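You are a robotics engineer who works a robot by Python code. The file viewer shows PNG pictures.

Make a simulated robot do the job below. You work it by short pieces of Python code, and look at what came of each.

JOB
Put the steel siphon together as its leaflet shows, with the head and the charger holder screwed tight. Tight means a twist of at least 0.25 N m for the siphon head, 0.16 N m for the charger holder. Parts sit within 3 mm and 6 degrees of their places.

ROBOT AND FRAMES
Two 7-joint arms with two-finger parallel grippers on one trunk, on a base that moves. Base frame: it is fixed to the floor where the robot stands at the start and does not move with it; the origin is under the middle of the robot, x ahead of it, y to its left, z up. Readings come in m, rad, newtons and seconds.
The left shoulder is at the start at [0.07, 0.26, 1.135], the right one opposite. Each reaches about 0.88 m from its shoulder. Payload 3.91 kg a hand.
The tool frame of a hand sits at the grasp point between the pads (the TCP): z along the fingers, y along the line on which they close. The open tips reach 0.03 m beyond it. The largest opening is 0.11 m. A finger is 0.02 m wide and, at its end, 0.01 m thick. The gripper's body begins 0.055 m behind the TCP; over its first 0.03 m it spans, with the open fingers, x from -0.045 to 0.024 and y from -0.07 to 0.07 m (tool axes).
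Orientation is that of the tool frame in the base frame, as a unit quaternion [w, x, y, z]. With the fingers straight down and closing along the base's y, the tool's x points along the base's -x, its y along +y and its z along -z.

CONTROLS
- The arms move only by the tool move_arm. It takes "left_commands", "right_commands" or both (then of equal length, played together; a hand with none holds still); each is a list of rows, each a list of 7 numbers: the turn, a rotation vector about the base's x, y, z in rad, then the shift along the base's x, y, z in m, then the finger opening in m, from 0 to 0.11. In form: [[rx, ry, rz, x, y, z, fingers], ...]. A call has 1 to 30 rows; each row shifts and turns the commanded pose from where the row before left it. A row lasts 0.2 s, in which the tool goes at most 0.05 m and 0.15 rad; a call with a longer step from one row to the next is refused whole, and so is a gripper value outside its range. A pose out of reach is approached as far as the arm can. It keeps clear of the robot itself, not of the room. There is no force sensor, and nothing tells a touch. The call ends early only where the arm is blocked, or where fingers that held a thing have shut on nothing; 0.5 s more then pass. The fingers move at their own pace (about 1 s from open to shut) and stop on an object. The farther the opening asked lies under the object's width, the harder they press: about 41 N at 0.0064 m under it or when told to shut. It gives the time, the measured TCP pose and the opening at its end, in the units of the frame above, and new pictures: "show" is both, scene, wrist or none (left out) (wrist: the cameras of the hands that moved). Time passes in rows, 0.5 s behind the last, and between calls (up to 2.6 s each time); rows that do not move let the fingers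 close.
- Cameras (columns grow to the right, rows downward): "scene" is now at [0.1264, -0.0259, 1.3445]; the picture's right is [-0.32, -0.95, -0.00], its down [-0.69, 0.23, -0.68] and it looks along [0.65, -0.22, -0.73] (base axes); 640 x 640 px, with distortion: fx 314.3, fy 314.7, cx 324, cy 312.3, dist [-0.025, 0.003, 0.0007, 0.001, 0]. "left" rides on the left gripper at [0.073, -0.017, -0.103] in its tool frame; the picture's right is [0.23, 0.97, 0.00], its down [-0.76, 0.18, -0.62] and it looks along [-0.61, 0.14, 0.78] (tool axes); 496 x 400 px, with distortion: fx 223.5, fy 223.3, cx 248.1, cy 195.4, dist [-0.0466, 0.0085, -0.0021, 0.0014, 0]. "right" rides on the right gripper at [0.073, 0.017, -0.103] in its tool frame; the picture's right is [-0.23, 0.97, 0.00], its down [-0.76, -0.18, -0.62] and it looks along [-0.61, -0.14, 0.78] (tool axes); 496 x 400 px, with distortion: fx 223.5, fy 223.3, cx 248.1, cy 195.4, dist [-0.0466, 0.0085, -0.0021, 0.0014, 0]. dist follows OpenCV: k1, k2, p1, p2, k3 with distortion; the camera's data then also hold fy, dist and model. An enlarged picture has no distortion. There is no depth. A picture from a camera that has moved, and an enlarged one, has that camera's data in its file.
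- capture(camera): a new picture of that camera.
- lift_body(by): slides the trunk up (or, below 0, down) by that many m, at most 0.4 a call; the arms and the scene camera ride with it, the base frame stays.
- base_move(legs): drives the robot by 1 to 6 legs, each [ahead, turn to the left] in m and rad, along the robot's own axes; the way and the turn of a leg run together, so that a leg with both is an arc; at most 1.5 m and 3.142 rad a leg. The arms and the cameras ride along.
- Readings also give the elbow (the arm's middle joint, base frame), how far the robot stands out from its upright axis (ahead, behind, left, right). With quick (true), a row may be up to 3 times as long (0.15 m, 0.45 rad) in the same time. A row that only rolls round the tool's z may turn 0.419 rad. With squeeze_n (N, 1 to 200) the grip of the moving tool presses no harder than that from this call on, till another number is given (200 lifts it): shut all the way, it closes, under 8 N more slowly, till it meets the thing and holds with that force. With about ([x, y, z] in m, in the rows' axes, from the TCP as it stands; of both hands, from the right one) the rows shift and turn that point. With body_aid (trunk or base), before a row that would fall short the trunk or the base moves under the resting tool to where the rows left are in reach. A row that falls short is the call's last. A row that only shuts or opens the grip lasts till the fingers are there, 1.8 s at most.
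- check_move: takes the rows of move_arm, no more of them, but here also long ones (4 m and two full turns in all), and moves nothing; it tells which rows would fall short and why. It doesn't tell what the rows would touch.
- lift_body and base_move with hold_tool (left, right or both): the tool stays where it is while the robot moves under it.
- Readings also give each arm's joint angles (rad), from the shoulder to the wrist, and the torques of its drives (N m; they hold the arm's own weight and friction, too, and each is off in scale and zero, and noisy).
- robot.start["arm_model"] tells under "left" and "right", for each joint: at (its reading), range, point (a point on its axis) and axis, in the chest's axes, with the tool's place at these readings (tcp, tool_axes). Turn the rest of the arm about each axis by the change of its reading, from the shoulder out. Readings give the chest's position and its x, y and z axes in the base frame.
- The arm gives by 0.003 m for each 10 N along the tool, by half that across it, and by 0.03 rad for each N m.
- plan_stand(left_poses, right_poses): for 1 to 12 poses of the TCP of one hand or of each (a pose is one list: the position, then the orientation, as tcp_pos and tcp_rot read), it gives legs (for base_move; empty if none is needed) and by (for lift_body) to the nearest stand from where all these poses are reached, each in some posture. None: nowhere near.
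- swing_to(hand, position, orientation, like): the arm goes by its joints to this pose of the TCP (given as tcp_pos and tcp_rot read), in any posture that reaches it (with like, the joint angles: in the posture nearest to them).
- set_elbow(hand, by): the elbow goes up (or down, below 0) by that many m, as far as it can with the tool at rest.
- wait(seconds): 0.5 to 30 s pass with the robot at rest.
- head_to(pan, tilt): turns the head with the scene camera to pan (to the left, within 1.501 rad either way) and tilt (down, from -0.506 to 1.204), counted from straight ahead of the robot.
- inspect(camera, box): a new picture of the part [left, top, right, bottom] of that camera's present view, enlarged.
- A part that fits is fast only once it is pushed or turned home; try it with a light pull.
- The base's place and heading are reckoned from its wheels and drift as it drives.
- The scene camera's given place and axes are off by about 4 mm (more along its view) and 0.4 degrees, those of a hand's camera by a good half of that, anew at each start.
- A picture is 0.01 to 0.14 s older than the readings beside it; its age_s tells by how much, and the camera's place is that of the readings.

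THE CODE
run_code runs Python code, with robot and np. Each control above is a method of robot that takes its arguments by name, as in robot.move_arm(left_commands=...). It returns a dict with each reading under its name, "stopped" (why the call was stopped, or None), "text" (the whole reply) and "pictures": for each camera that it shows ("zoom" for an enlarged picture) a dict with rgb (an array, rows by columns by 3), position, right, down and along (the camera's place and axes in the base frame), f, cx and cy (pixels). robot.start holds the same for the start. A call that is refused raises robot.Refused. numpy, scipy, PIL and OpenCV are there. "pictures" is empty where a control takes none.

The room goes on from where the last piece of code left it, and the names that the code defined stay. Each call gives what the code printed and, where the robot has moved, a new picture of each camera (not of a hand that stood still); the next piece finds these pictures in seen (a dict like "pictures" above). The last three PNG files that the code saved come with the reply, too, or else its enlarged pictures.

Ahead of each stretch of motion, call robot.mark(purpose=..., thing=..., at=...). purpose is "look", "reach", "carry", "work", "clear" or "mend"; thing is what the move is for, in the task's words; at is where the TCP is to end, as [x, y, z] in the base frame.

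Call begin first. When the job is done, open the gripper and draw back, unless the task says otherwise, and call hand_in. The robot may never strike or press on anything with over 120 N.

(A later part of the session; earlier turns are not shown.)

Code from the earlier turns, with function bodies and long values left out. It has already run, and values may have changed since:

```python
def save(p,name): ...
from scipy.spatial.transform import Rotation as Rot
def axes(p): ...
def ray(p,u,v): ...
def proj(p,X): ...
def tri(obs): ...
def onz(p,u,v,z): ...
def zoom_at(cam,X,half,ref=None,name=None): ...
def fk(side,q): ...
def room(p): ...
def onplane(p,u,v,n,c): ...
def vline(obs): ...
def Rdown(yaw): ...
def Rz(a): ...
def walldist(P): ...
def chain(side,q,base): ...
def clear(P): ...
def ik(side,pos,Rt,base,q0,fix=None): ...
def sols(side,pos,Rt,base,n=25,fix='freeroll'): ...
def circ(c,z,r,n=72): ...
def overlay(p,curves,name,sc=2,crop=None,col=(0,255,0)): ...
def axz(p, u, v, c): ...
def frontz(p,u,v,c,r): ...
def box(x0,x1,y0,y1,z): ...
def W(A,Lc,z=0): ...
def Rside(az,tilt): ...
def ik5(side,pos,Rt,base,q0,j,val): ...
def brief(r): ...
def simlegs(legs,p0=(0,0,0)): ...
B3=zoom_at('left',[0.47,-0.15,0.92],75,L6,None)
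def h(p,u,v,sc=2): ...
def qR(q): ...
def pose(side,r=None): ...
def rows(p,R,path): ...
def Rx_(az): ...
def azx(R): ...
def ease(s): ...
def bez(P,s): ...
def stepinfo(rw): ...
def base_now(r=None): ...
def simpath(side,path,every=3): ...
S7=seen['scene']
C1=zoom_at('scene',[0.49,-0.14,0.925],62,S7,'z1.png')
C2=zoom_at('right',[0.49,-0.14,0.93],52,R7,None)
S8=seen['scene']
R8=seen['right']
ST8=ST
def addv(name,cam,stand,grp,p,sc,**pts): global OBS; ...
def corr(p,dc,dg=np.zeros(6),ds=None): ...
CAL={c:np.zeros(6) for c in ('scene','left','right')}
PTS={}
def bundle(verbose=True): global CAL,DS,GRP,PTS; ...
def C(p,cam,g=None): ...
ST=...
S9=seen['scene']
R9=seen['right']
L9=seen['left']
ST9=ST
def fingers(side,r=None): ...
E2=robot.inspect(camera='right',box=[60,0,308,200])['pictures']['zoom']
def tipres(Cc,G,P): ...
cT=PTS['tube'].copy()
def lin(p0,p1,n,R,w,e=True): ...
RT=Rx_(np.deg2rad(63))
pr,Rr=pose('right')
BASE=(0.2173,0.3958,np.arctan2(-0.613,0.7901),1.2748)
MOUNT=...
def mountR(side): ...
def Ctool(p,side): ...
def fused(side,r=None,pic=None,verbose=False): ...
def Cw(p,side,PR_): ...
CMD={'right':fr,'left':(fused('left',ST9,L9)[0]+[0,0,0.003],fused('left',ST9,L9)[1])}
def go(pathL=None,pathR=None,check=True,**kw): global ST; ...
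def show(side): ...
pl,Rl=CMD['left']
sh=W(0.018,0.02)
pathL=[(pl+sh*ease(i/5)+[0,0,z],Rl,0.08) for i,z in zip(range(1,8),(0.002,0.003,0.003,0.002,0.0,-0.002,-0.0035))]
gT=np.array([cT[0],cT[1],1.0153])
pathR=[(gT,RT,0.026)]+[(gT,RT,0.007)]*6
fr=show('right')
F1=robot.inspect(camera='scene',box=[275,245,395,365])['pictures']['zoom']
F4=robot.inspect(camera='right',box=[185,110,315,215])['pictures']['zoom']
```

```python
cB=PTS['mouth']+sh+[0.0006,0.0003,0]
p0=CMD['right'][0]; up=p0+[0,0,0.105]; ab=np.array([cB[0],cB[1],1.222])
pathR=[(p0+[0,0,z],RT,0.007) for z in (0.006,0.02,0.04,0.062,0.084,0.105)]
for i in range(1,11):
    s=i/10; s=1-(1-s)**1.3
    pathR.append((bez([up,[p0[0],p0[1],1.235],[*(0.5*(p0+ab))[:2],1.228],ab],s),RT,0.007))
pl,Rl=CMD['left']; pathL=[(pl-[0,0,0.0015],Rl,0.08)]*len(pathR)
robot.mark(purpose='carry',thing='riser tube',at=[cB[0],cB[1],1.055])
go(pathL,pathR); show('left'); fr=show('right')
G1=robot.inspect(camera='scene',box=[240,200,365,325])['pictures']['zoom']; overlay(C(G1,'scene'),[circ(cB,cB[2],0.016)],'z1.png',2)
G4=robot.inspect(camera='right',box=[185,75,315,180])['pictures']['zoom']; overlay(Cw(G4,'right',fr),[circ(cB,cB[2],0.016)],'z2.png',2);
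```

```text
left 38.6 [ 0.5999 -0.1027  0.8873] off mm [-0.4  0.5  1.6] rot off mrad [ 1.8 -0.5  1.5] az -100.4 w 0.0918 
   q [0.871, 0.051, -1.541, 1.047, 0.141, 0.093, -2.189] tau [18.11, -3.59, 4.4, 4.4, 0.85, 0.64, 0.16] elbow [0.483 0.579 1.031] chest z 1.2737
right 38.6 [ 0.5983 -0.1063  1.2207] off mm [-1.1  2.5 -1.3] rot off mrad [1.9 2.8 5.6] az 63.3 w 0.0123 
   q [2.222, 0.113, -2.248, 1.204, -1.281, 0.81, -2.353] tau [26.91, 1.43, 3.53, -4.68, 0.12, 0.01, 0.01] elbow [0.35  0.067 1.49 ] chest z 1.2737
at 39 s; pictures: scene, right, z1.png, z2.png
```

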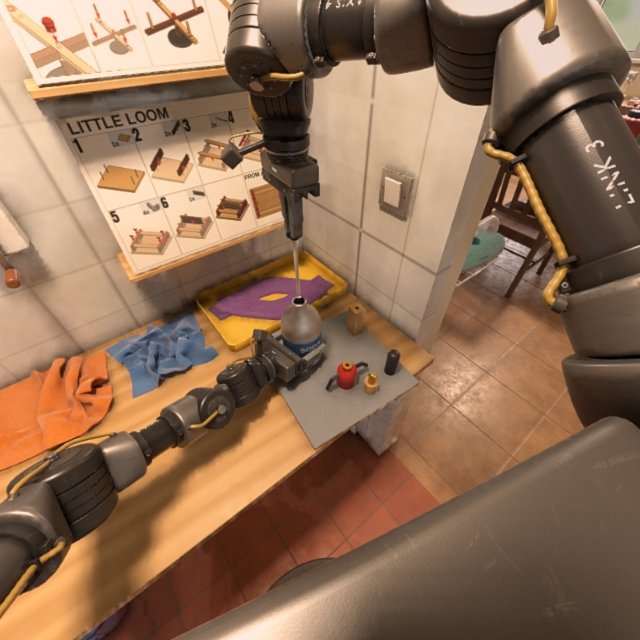

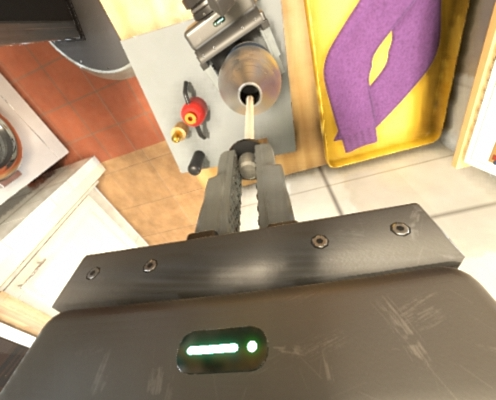

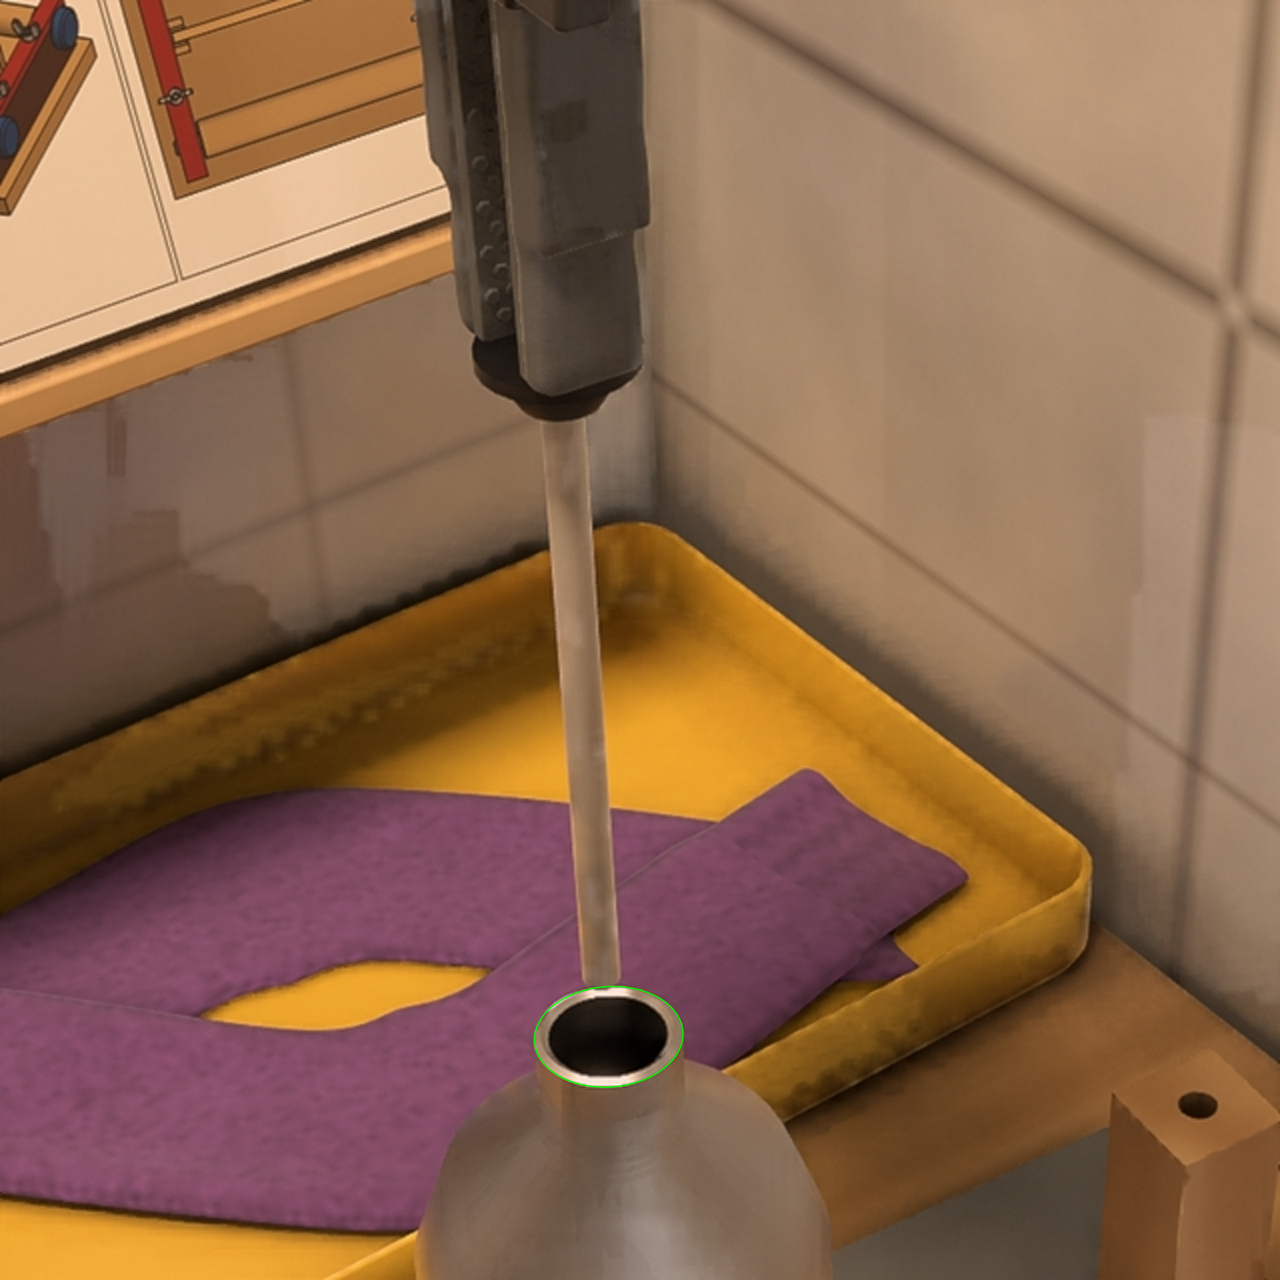

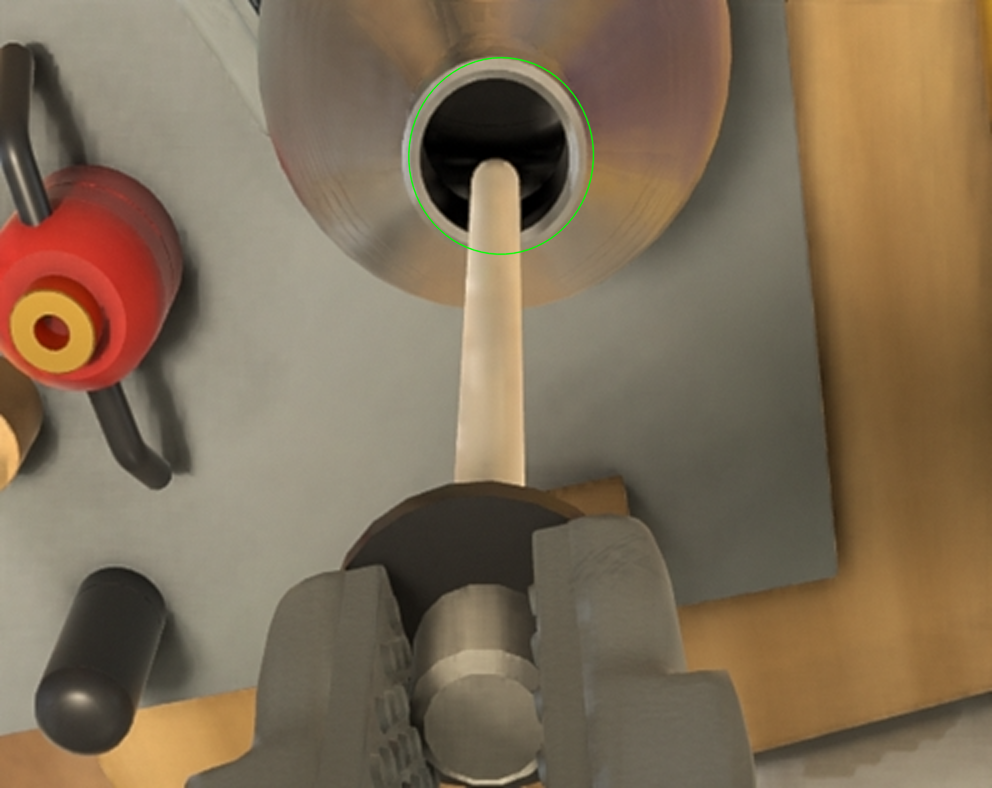

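```python
addv('G1','scene',1,'s5',G1,2,mouth2=(608.5,1036),hole=(1198,1104),bt=(1187,1164))
addv('G4','right',1,'r5',G4,2,mouth2=(495,155),head=(52,332),matBR=(837,576),holder=(84,704))
bundle(False)
qs=C(G1,'scene','s5');qr_=C(G4,'right','r5')
print('tube end',tri([h(qs,601,975),h(qr_,495,183)]),'tcp',fr[0])
e=tri([h(qs,601,975),h(qr_,495,183)])[0]
print('disc',axz(*h(qs,472,357),fr[0]),axz(*h(qs,643,358),fr[0]),'plug',axz(*h(qs,513,398),fr[0]),axz(*h(qs,607,397),fr[0]),axz(*h(qs,523,410),fr[0]),axz(*h(qs,600,408),fr[0]),frontz(*h(qs,562,421),fr[0],0.007))
```

```text
cost 49.5 149
scene [-2.1  4.3 -6.8 -0.2  2.3  3.6] [1.3 1.5 1.3 2.2 1.9 1.9]
left [ 2.5 -0.5 -2.5  2.7  2.2 -0.9] [1.  0.8 1.1 2.2 2.1 2. ]
right [-0.2  0.2 -0.9  2.6  0.7  0.6] [0.3 0.3 0.8 1.2 1.3 1.7]
bb [ 0.5117 -0.2288  0.8316] [0.5 0.6 1. ]
bt [ 0.5118 -0.2283  0.9206] [0.4 0.5 0.7]
charger [ 0.4046 -0.1003  0.8876] [0.5 0.5 0.9]
head [ 0.4647 -0.0914  0.898 ] [0.4 0.4 0.7]
holder [ 0.3831 -0.1739  0.8944] [0.5 0.6 0.9]
matBL [ 0.7107 -0.0506  0.8279] [8.3 1.2 7.8]
matBR [ 0.5731 -0.3174  0.8289] [0.7 0.9 1.4]
matFR [ 0.3077 -0.1794  0.8294] [0.6 0.6 1.2]
mouth [ 0.5747 -0.1215  1.0202] [0.5 0.5 0.7]
mouth2 [ 0.5988 -0.1074  1.0206] [0.5 0.6 1. ]
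tube [ 0.5188 -0.2498  0.9955] [0.4 0.5 0.6]
tube end (array([ 0.599 , -0.1071,  1.0385]), [0.0002, 0.0002]) tcp [ 0.59825795 -0.10626301  1.22066959]
disc (np.float64(1.1881), -0.0146) (np.float64(1.1859), 0.0157) plug (np.float64(1.1791), -0.0081) (np.float64(1.1782), 0.0088) (np.float64(1.1765), -0.0065) (np.float64(1.176), 0.0074) 1.178
at 39 s; pictures: none, as the robot has not moved
```

```python
cB=PTS['mouth2'].copy(); cB[2]=1.0204
CMD['right']=(CMD['right'][0]+[-0.0005,0.0018,-0.0005],CMD['right'][1])
tgt=np.array([cB[0],cB[1],1.0538])+0.0012*RT[:,0]
p0=CMD['right'][0]
pathR=[(np.r_[tgt[:2],z],RT,0.007) for z in (1.212,1.195,1.17,1.14,1.11,1.085,1.069,1.060,1.056,1.0538)]
robot.mark(purpose='carry',thing='riser tube',at=tgt.tolist())
go(None,pathR); fr=show('right')
G1b=robot.inspect(camera='scene',box=[265,260,335,330])['pictures']['zoom']; overlay(C(G1b,'scene'),[],'z1.png',1)
G4b=robot.inspect(camera='right',box=[185,95,315,200])['pictures']['zoom']; overlay(Cw(G4b,'right',fr),[circ(cB,cB[2],0.016)],'z2.png',2);
```

```text
right 41.4 [ 0.5991 -0.1072  1.056 ] off mm [-0.3 -0.9  2.2] rot off mrad [3.6 3.9 6.3] az 63.4 w 0.0123 
   q [1.943, 0.194, -2.199, 1.356, -1.103, 0.475, -2.18] tau [27.02, 0.05, 3.99, -3.55, -0.03, -0.05, -0.01] elbow [0.381 0.022 1.394] chest z 1.2738
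at 41 s; pictures: scene, right, z1.png, z2.png
```

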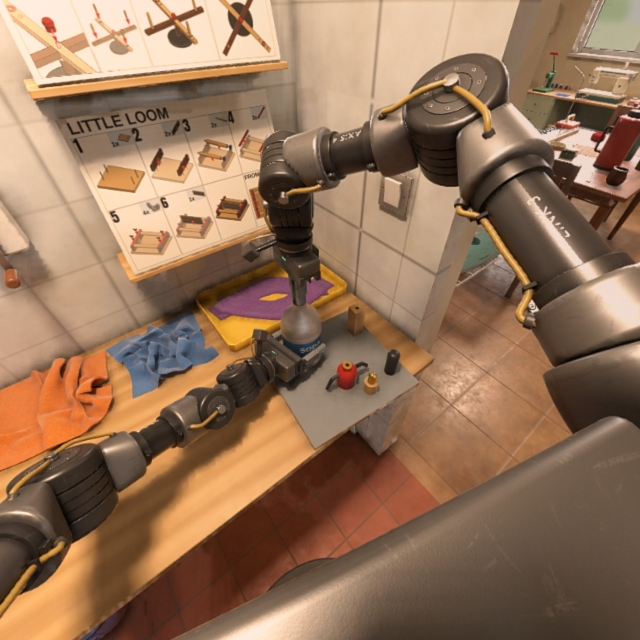

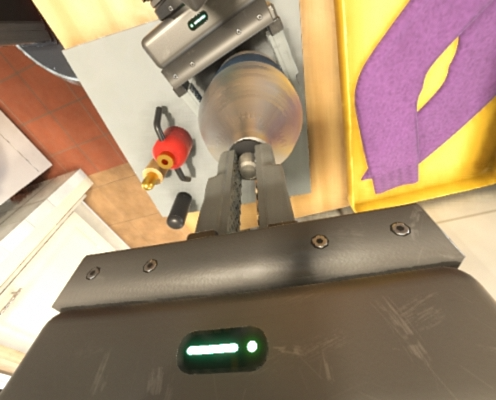

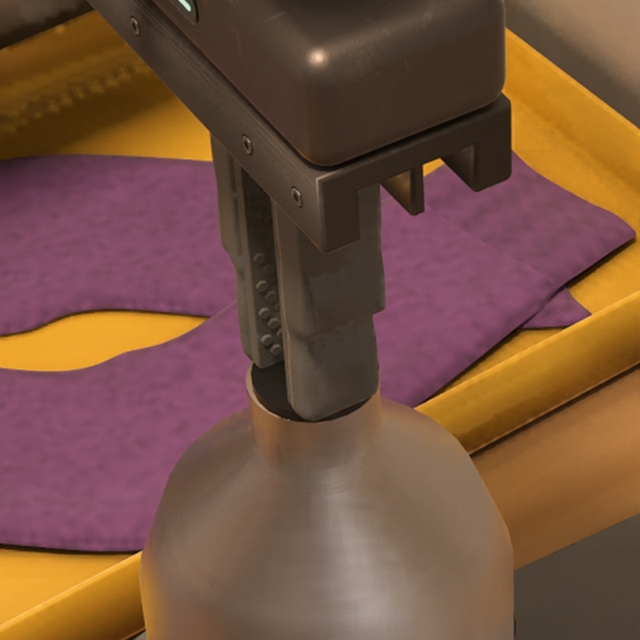

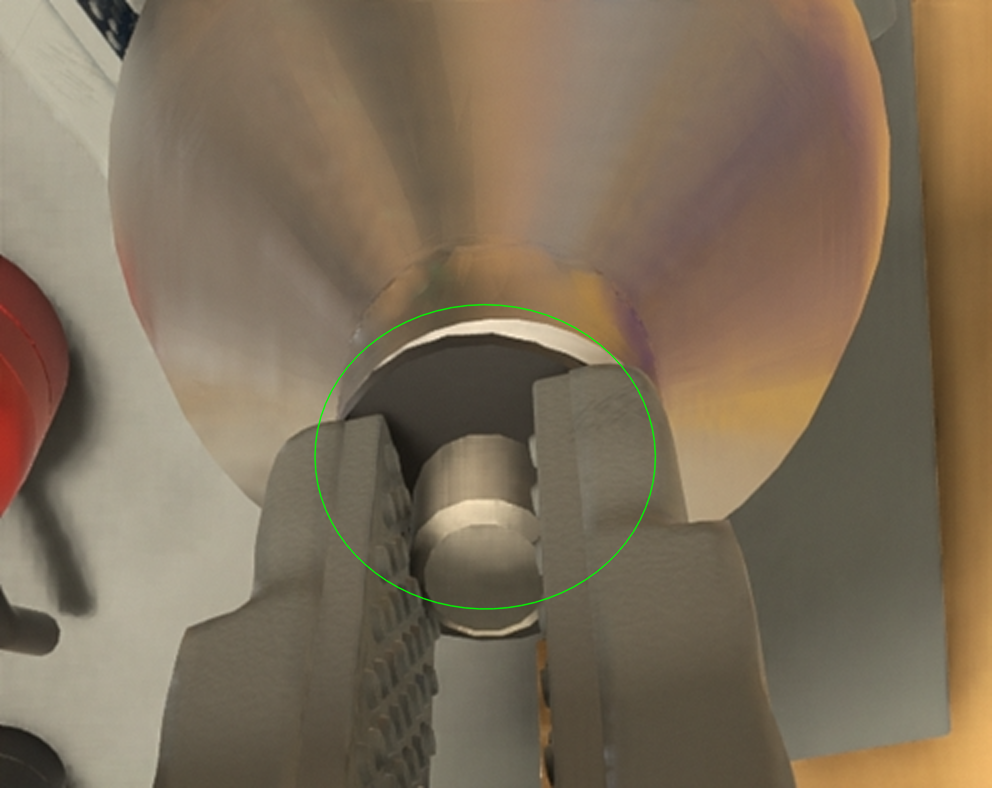

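```python
p0=CMD['right'][0]; p1=p0+0.0008*RT[:,1]+[0,0,-0.0015]
robot.mark(purpose='work',thing='riser tube',at=p1.tolist())
go(None,[(p0+0.0008*RT[:,1],RT,0.007),(p1,RT,0.007)]); fr=show('right')
cH=PTS['head'].copy()
sp=tri([(C(C1,'scene','s2'),212,568),h(C(C2,'right','r2'),651,115),h(C(B3,'left','l1'),720,258)])[0]-tri([(C(C1,'scene','s2'),418,447),h(C(C2,'right','r2'),376,238),h(C(E2,'right','r4'),342,296)])[0]
print('spout line',np.rad2deg(np.arctan2(sp[1],sp[0])))
preH=np.array([cH[0],cH[1],0.94])
pathR=[(p1+[0,0,0.002],RT,0.03),(p1+[0,0,0.003],RT,0.03),(p1+[0,0,0.004],RT,0.03)]
st=p1+[0,0,0.004]
for i in range(1,14):
    s=i/13; pathR.append((bez([st,st+[0,0,0.06],[*(0.5*(st+preH))[:2],1.12],[cH[0],cH[1],1.09],[cH[0],cH[1],1.02],preH],0.6*s+0.4*ease(s)),RT,min(0.064,0.03+0.005*i)))
def bottle_clear(path,top=1.036):
    prof=np.array([[0.83,.048],[0.955,.048],[0.975,.040],[0.998,.016],[top,.016]]); zz=np.linspace(0.83,top,100); rr=np.interp(zz,prof[:,0],prof[:,1]); out=[]
    for p,R,w in path:
        F=np.array([[x,s*(w/2+y),z] for x in(-.01,0,.01) for s in(1,-1) for y in(0,.014) for z in (0.03,0,-.03)]+[[x,y,z] for x in (-.045,0,.024) for y in (-.07,0,.07) for z in(-.055,-.08)])@R.T+p
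        d=np.hypot(F[:,0]-cB[0],F[:,1]-cB[1]); out.append(np.hypot(np.maximum(d[:,None]-rr,0),F[:,2:3]-zz).min())
    return np.round(out,3)
print(bottle_clear(pathR),stepinfo(rows(*CMD['right'],pathR)))
G1b=robot.inspect(camera='scene',box=[272,268,326,322])['pictures']['zoom']; save(G1b,'z1.png')
G4b=robot.inspect(camera='right',box=[185,95,315,200])['pictures']['zoom']; overlay(G4b,[],'z2.png',2);
```

```text
right 42.1 [ 0.6001 -0.1069  1.055 ] off mm [-0.  -0.2  2.7] rot off mrad [2.6 5.3 5.5] az 63.3 w 0.0123 
   q [1.941, 0.19, -2.201, 1.349, -1.103, 0.478, -2.182] tau [25.49, 0.68, 4.11, -2.77, 0.31, -0.1, 0.06] elbow [0.38  0.028 1.396] chest z 1.2738
spout line 62.358169895949736
[0.001 0.    0.001 0.005 0.018 0.029 0.034 0.034 0.032 0.038 0.051 0.05
 0.044 0.04  0.041 0.029] (16, np.float64(0.0), np.float64(0.027))
at 42 s; pictures: scene, z1.png, z2.png
```

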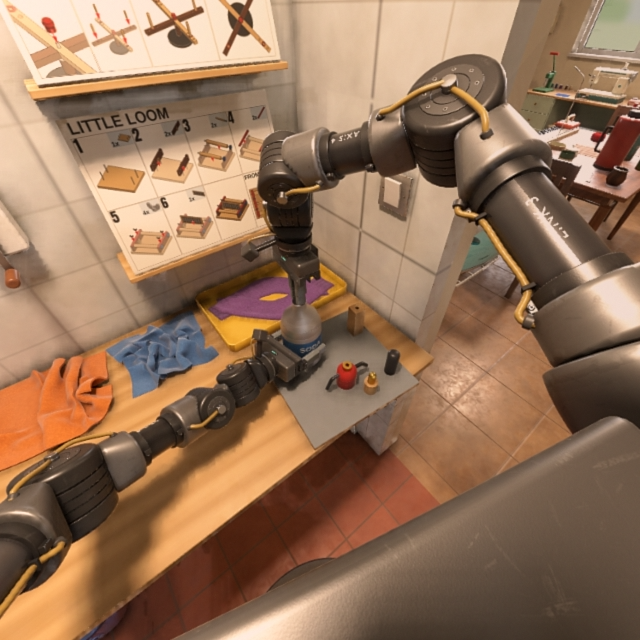

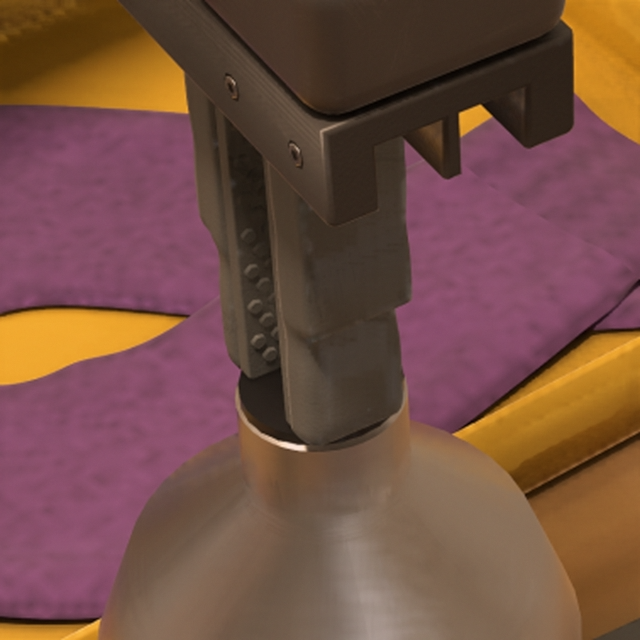

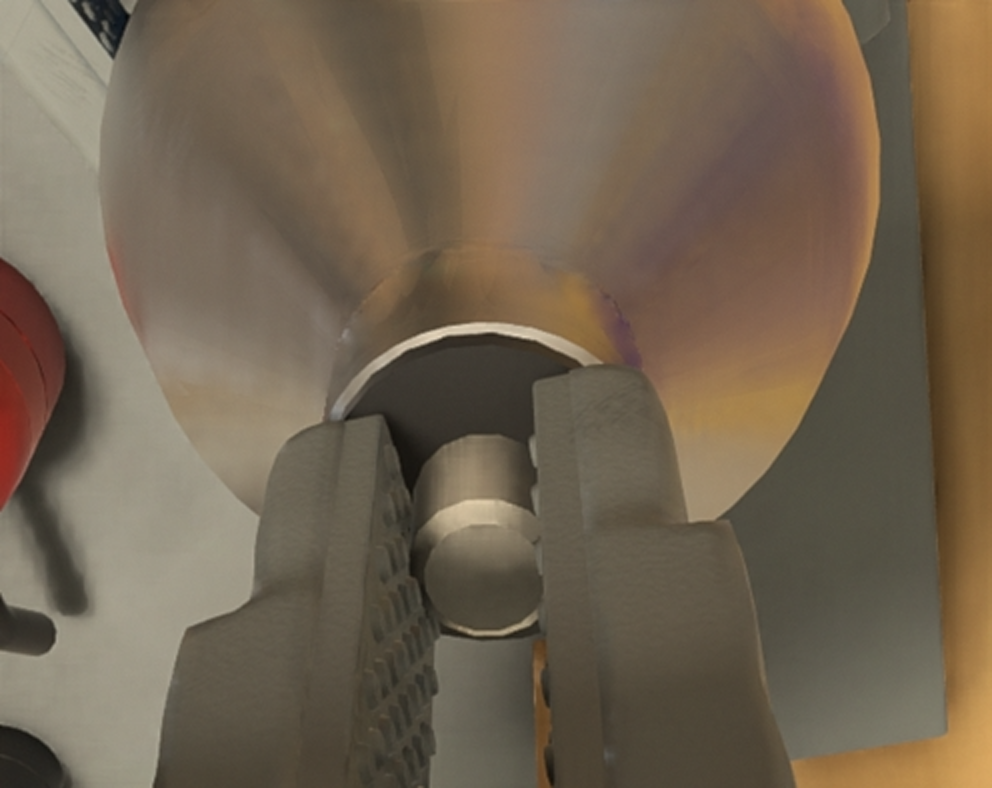

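```python
CMD['right']=(CMD['right'][0]+[0,-0.0003,0.0006],Rot.from_rotvec([0.0018,0.0035,0.004]).as_matrix()@CMD['right'][1])
robot.mark(purpose='clear',thing='riser tube',at=st.tolist())
go(None,pathR[:3])
robot.mark(purpose='reach',thing='siphon head',at=[cH[0],cH[1],0.878])
go(None,pathR[3:]); fr=show('right'); ST10=ST; fr10=fr
H1=robot.inspect(camera='scene',box=[275,280,405,410])['pictures']['zoom']; overlay(H1,[],'z1.png',2)
H4=robot.inspect(camera='right',box=[140,30,370,215])['pictures']['zoom']; overlay(Cw(H4,'right',fr),[circ(cH,cH[2],0.0105),circ(cH,0.83,0.023)],'z2.png',2);
H3=robot.inspect(camera='left',box=[355,120,496,290])['pictures']['zoom']; overlay(H3,[],'z3.png',2);
```

```text
right 46.1 [ 0.4653 -0.0919  0.9375] off mm [ 0.6 -0.5 -2.5] rot off mrad [ 1.9  2.8 -0.3] az 63.0 w 0.0637 
   q [1.782, 0.483, -2.211, 1.861, -1.004, 0.037, -2.004] tau [25.62, -0.24, 5.2, -0.66, 0.08, -0.05, 0.06] elbow [ 0.335 -0.071  1.328] chest z 1.2737
at 46 s; pictures: scene, right, z1.png, z2.png, z3.png
```

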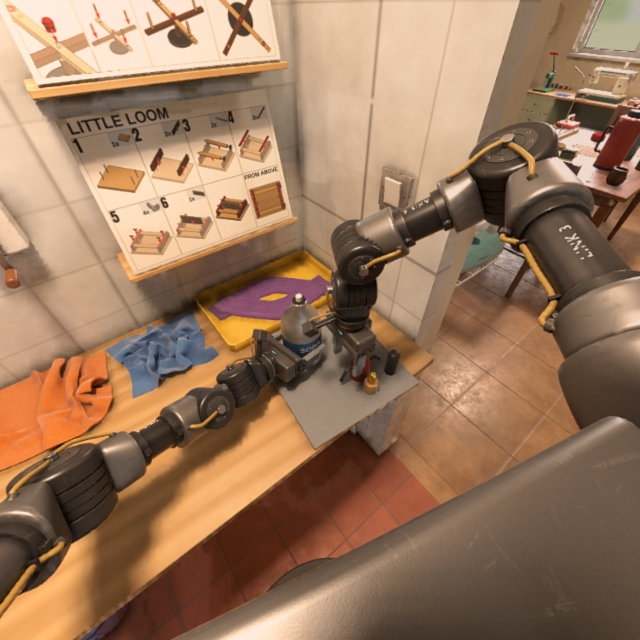

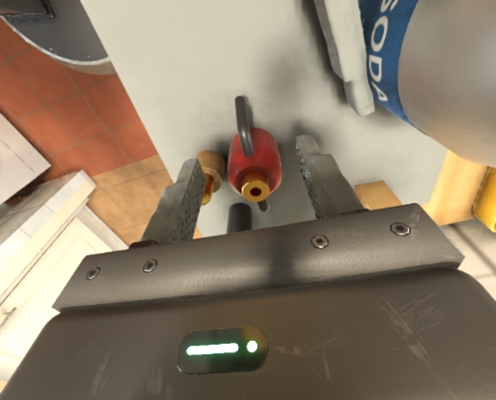

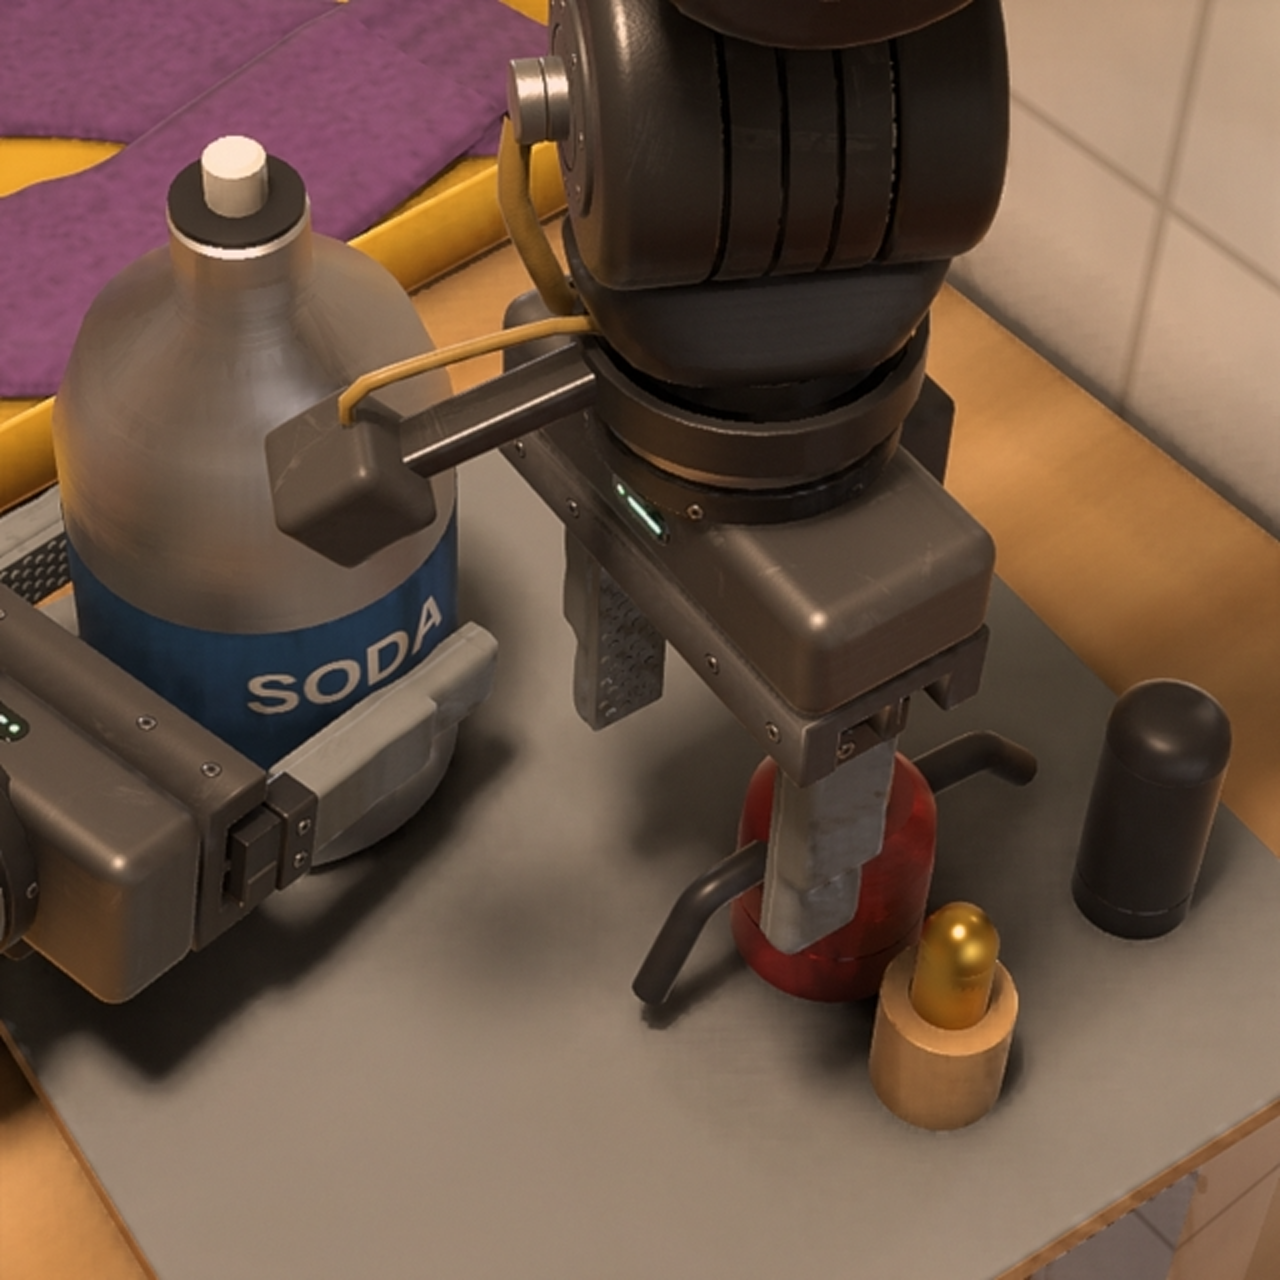

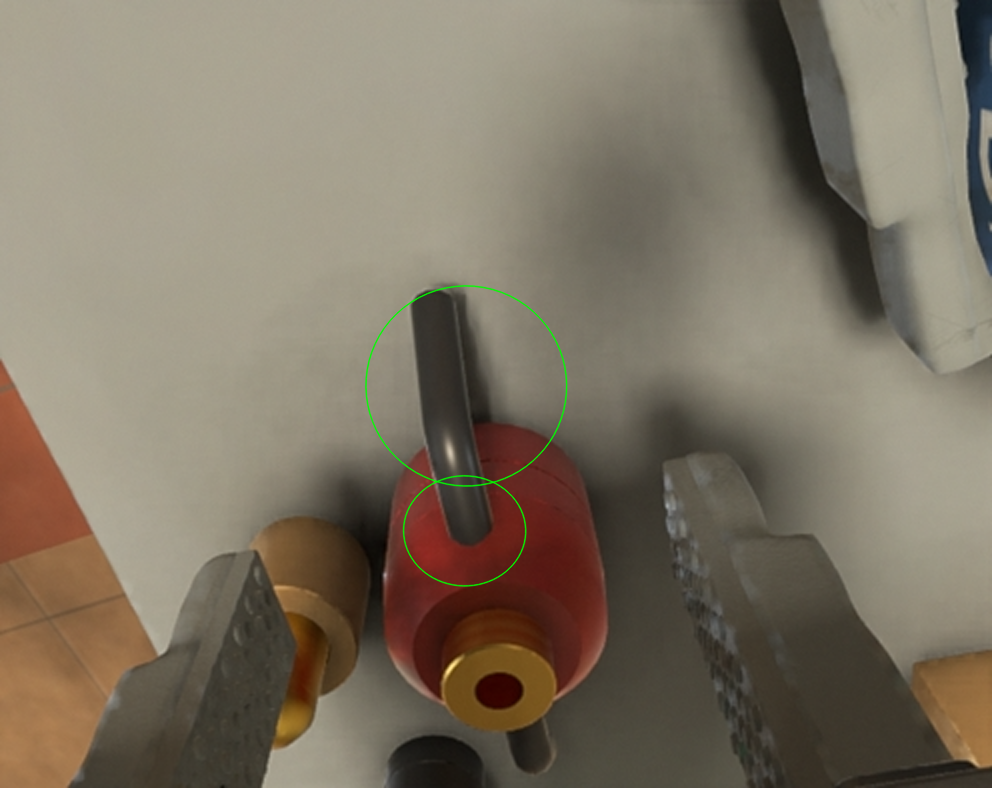

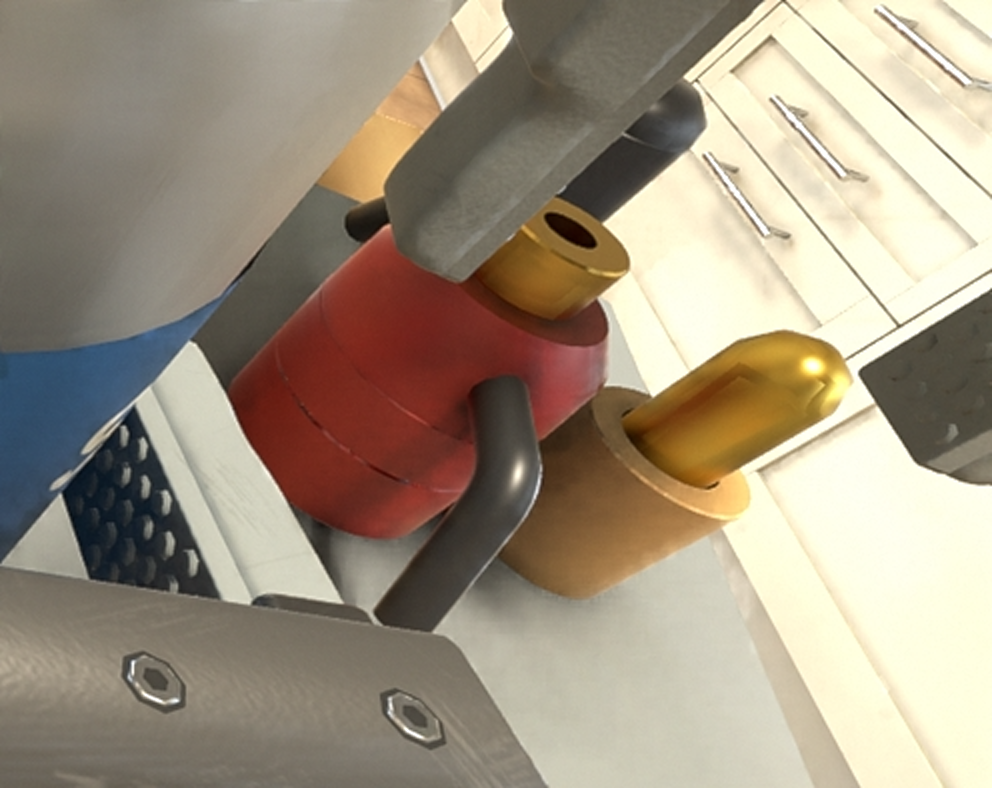

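```python
fl=fused('left')
qw=Cw(H4,'right',fr); ql_=Cw(H3,'left',fl); qs=C(H1,'scene')
X,e=tri([h(qw,499,690),h(ql_,571,231)]); print('head now',X,e,'shift',(X-cH).round(4), onz(*h(qw,499,690),0.898))
print('charger',proj(qs,PTS['charger'])*2,'holder',proj(qs,PTS['holder'])*2,'stub',onz(*h(qs,234,158),1.0352),cB)
cH2=onz(*h(qw,499,690),0.898)
cC=PTS['charger'].copy();cK=PTS['holder'].copy()
cv=[circ(cH2,0.898,0.0105),circ(cH2,0.83,0.023),circ(cC,0.83,0.016),circ(cC,0.867,0.016),circ(cK,0.83,0.0145)]
overlay(qs,cv,'z1.png',3,crop=[290,320,640,600]); overlay(qw,cv,'z2.png',2); overlay(ql_,cv,'z3.png',2)
print('charger in tool',(RT.T@(cC-cH2)).round(4),'holder',(RT.T@(cK-cH2)).round(4),'bottle',(RT.T@(cB-cH2)).round(4))
H4c=robot.inspect(camera='right',box=[140,30,370,215])['pictures']['zoom']; print('change',np.abs(H4c['rgb'].astype(int)-H4['rgb']).mean())
print(ST['text'])
```

```text
head now [ 0.4477 -0.1226  0.8976] [0.0005, 0.0005] shift [-0.017  -0.0312 -0.0004] [ 0.44783352 -0.12179612  0.898     ]
charger [[959.08606416 940.97725916]] holder [[1169.32435662  738.79838649]] stub [ 0.59942108 -0.10833535  1.0352    ] [ 0.59884812 -0.10740657  1.0204    ]
charger in tool [-0.0005 -0.0483  0.0104] holder [-0.0758 -0.034   0.0036] bottle [ 0.0814  0.128  -0.1224]
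change 1.239025571748267
time_s: 46.1
left_tcp_pos: [0.5998, -0.1026, 0.887]
left_tcp_rot: [-0.494, -0.49, 0.586, -0.414]
left_width: 0.0918
left_joint angles: [0.871, 0.052, -1.541, 1.047, 0.14, 0.091, -2.187]
left_joint torques: [18.36, -4.23, 4.68, 3.59, 0.68, 0.66, 0.25]
left_elbow: [0.6575, 0.3698, 1.0302]
right_tcp_pos: [0.4656, -0.0926, 0.9363]
right_tcp_rot: [-0.002, 0.853, 0.522, -0.001]
right_width: 0.0637
right_joint angles: [1.782, 0.483, -2.211, 1.861, -1.004, 0.037, -2.004]
right_joint torques: [25.62, -0.24, 5.2, -0.66, 0.08, -0.05, 0.06]
right_elbow: [0.2887, -0.1837, 1.3278]
right joints allow a turn about the tool's z of: [5.061, -1.047]
trunk travel left (down, up): [-0.784, 0.156]
robot x, y, heading: [0.2182, 0.3956, -0.657]
stands out: [0.673, 0.284, 0.325, 0.491]
chest position: [0.2173, 0.3968, 1.2737]
chest axes: [[0.7901, -0.613, 0.0001], [0.613, 0.7901, 0.0], [-0.0001, 0.0, 1.0]]
head pan, tilt: [-0.379, 0.78]
at 46 s; pictures: z1.png, z2.png, z3.png
```

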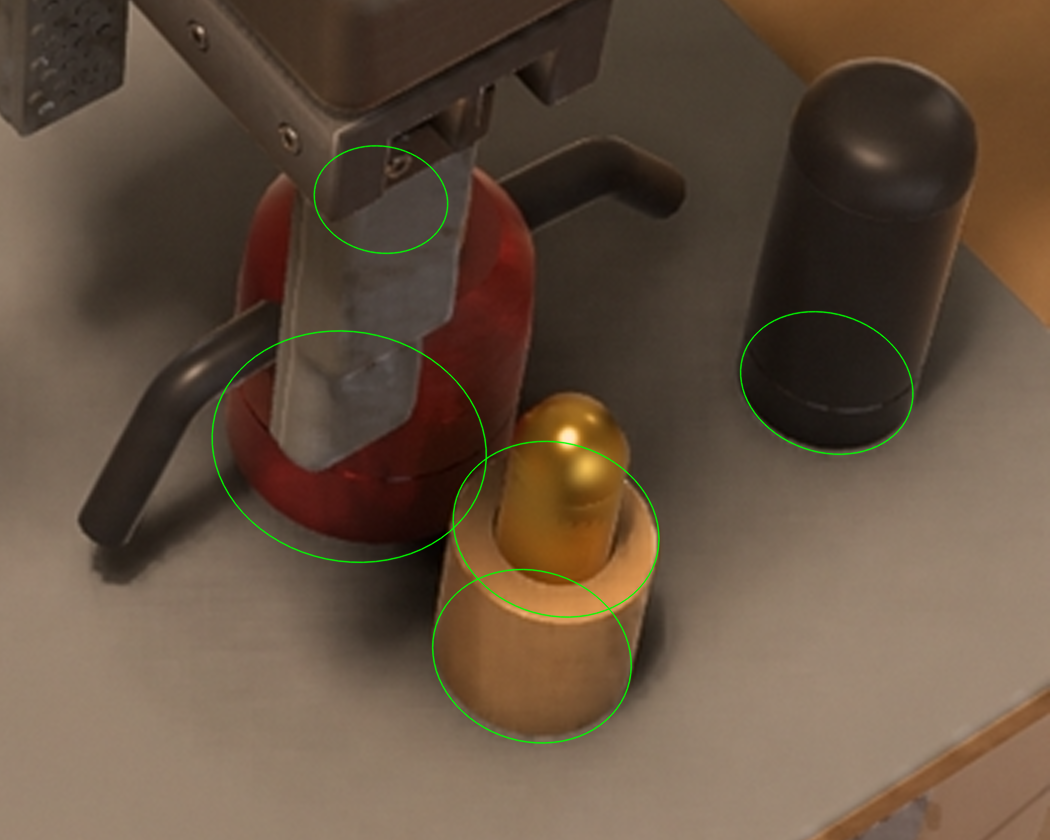

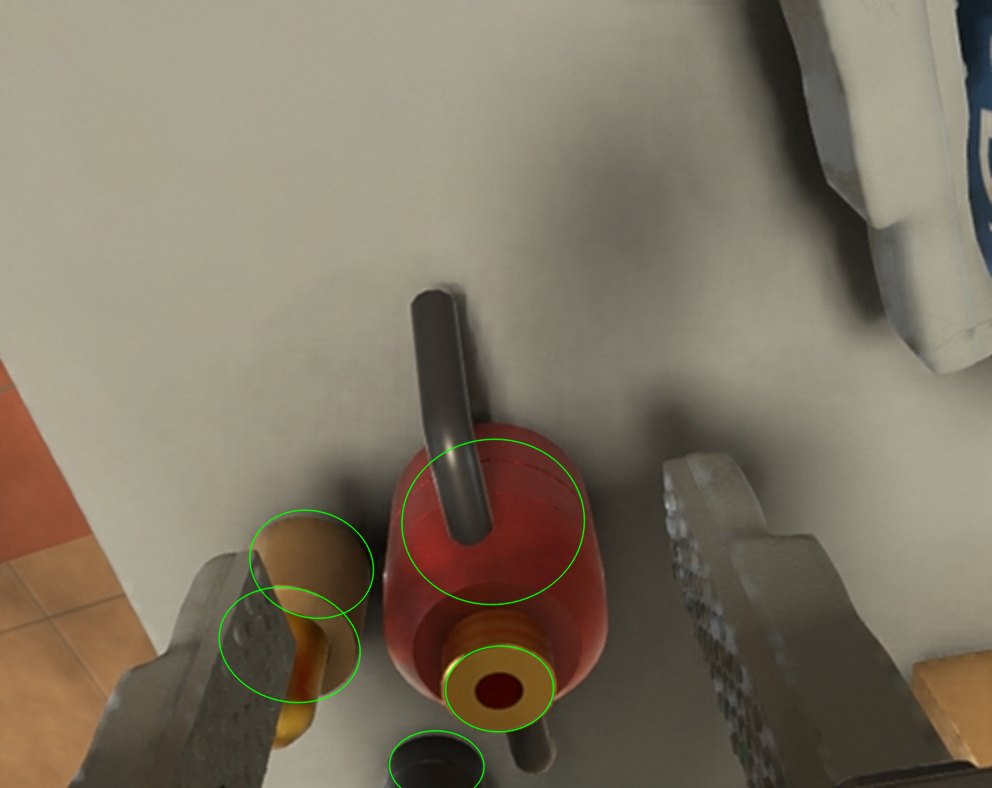

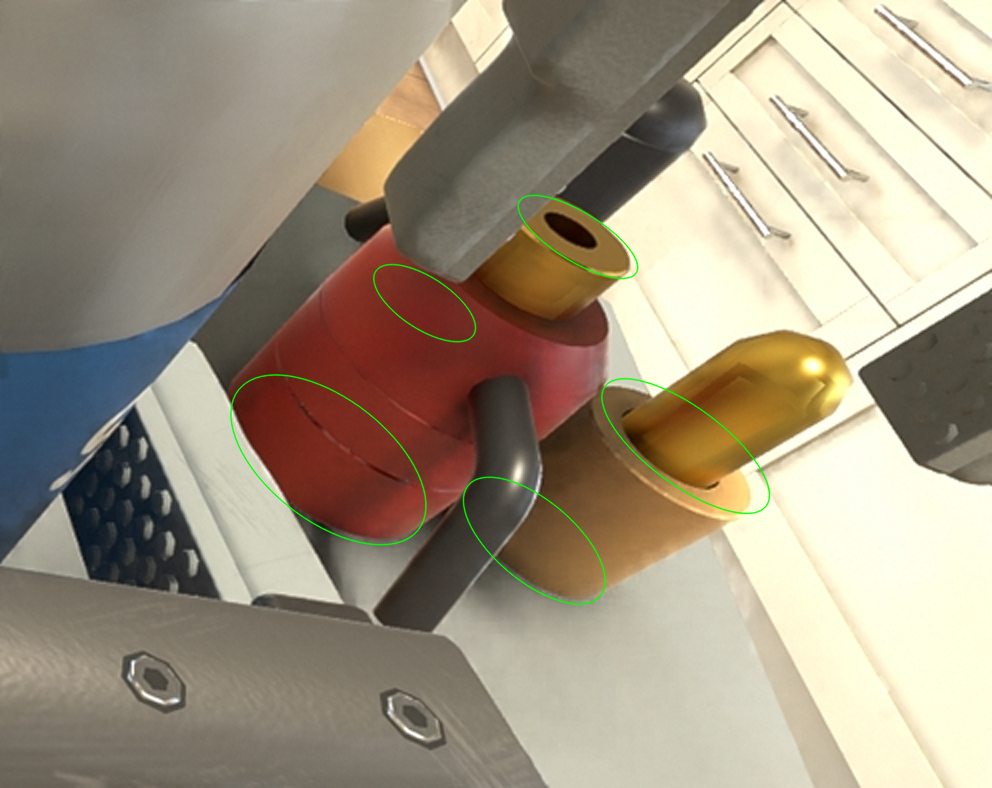

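```python
print(H1['age_s'],H4['age_s'],H3['age_s'])
ST=robot.wait(seconds=0.5); fr=show('right'); fl=fused('left')
I1=robot.inspect(camera='scene',box=[325,330,405,410])['pictures']['zoom']
I4=robot.inspect(camera='right',box=[170,80,344,220])['pictures']['zoom']
I3=robot.inspect(camera='left',box=[355,120,496,290])['pictures']['zoom']
qw=Cw(I4,'right',fr); ql_=Cw(I3,'left',fl); qs=C(I1,'scene')
overlay(qs,cv,'z1.png',2); overlay(qw,cv,'z2.png',2); overlay(ql_,cv,'z3.png',2);
```

```text
0.098 0.125 0.111
right 46.6 [ 0.4654 -0.092   0.9377] off mm [ 0.7 -0.6 -2.3] rot off mrad [ 1.8  1.7 -0.2] az 63.0 w 0.0637 
   q [1.782, 0.483, -2.211, 1.861, -1.004, 0.037, -2.004] tau [25.7, -0.27, 5.1, -0.85, 0.03, 0.01, 0.04] elbow [ 0.335 -0.072  1.328] chest z 1.2737
at 47 s; pictures: scene, z1.png, z2.png, z3.png
```

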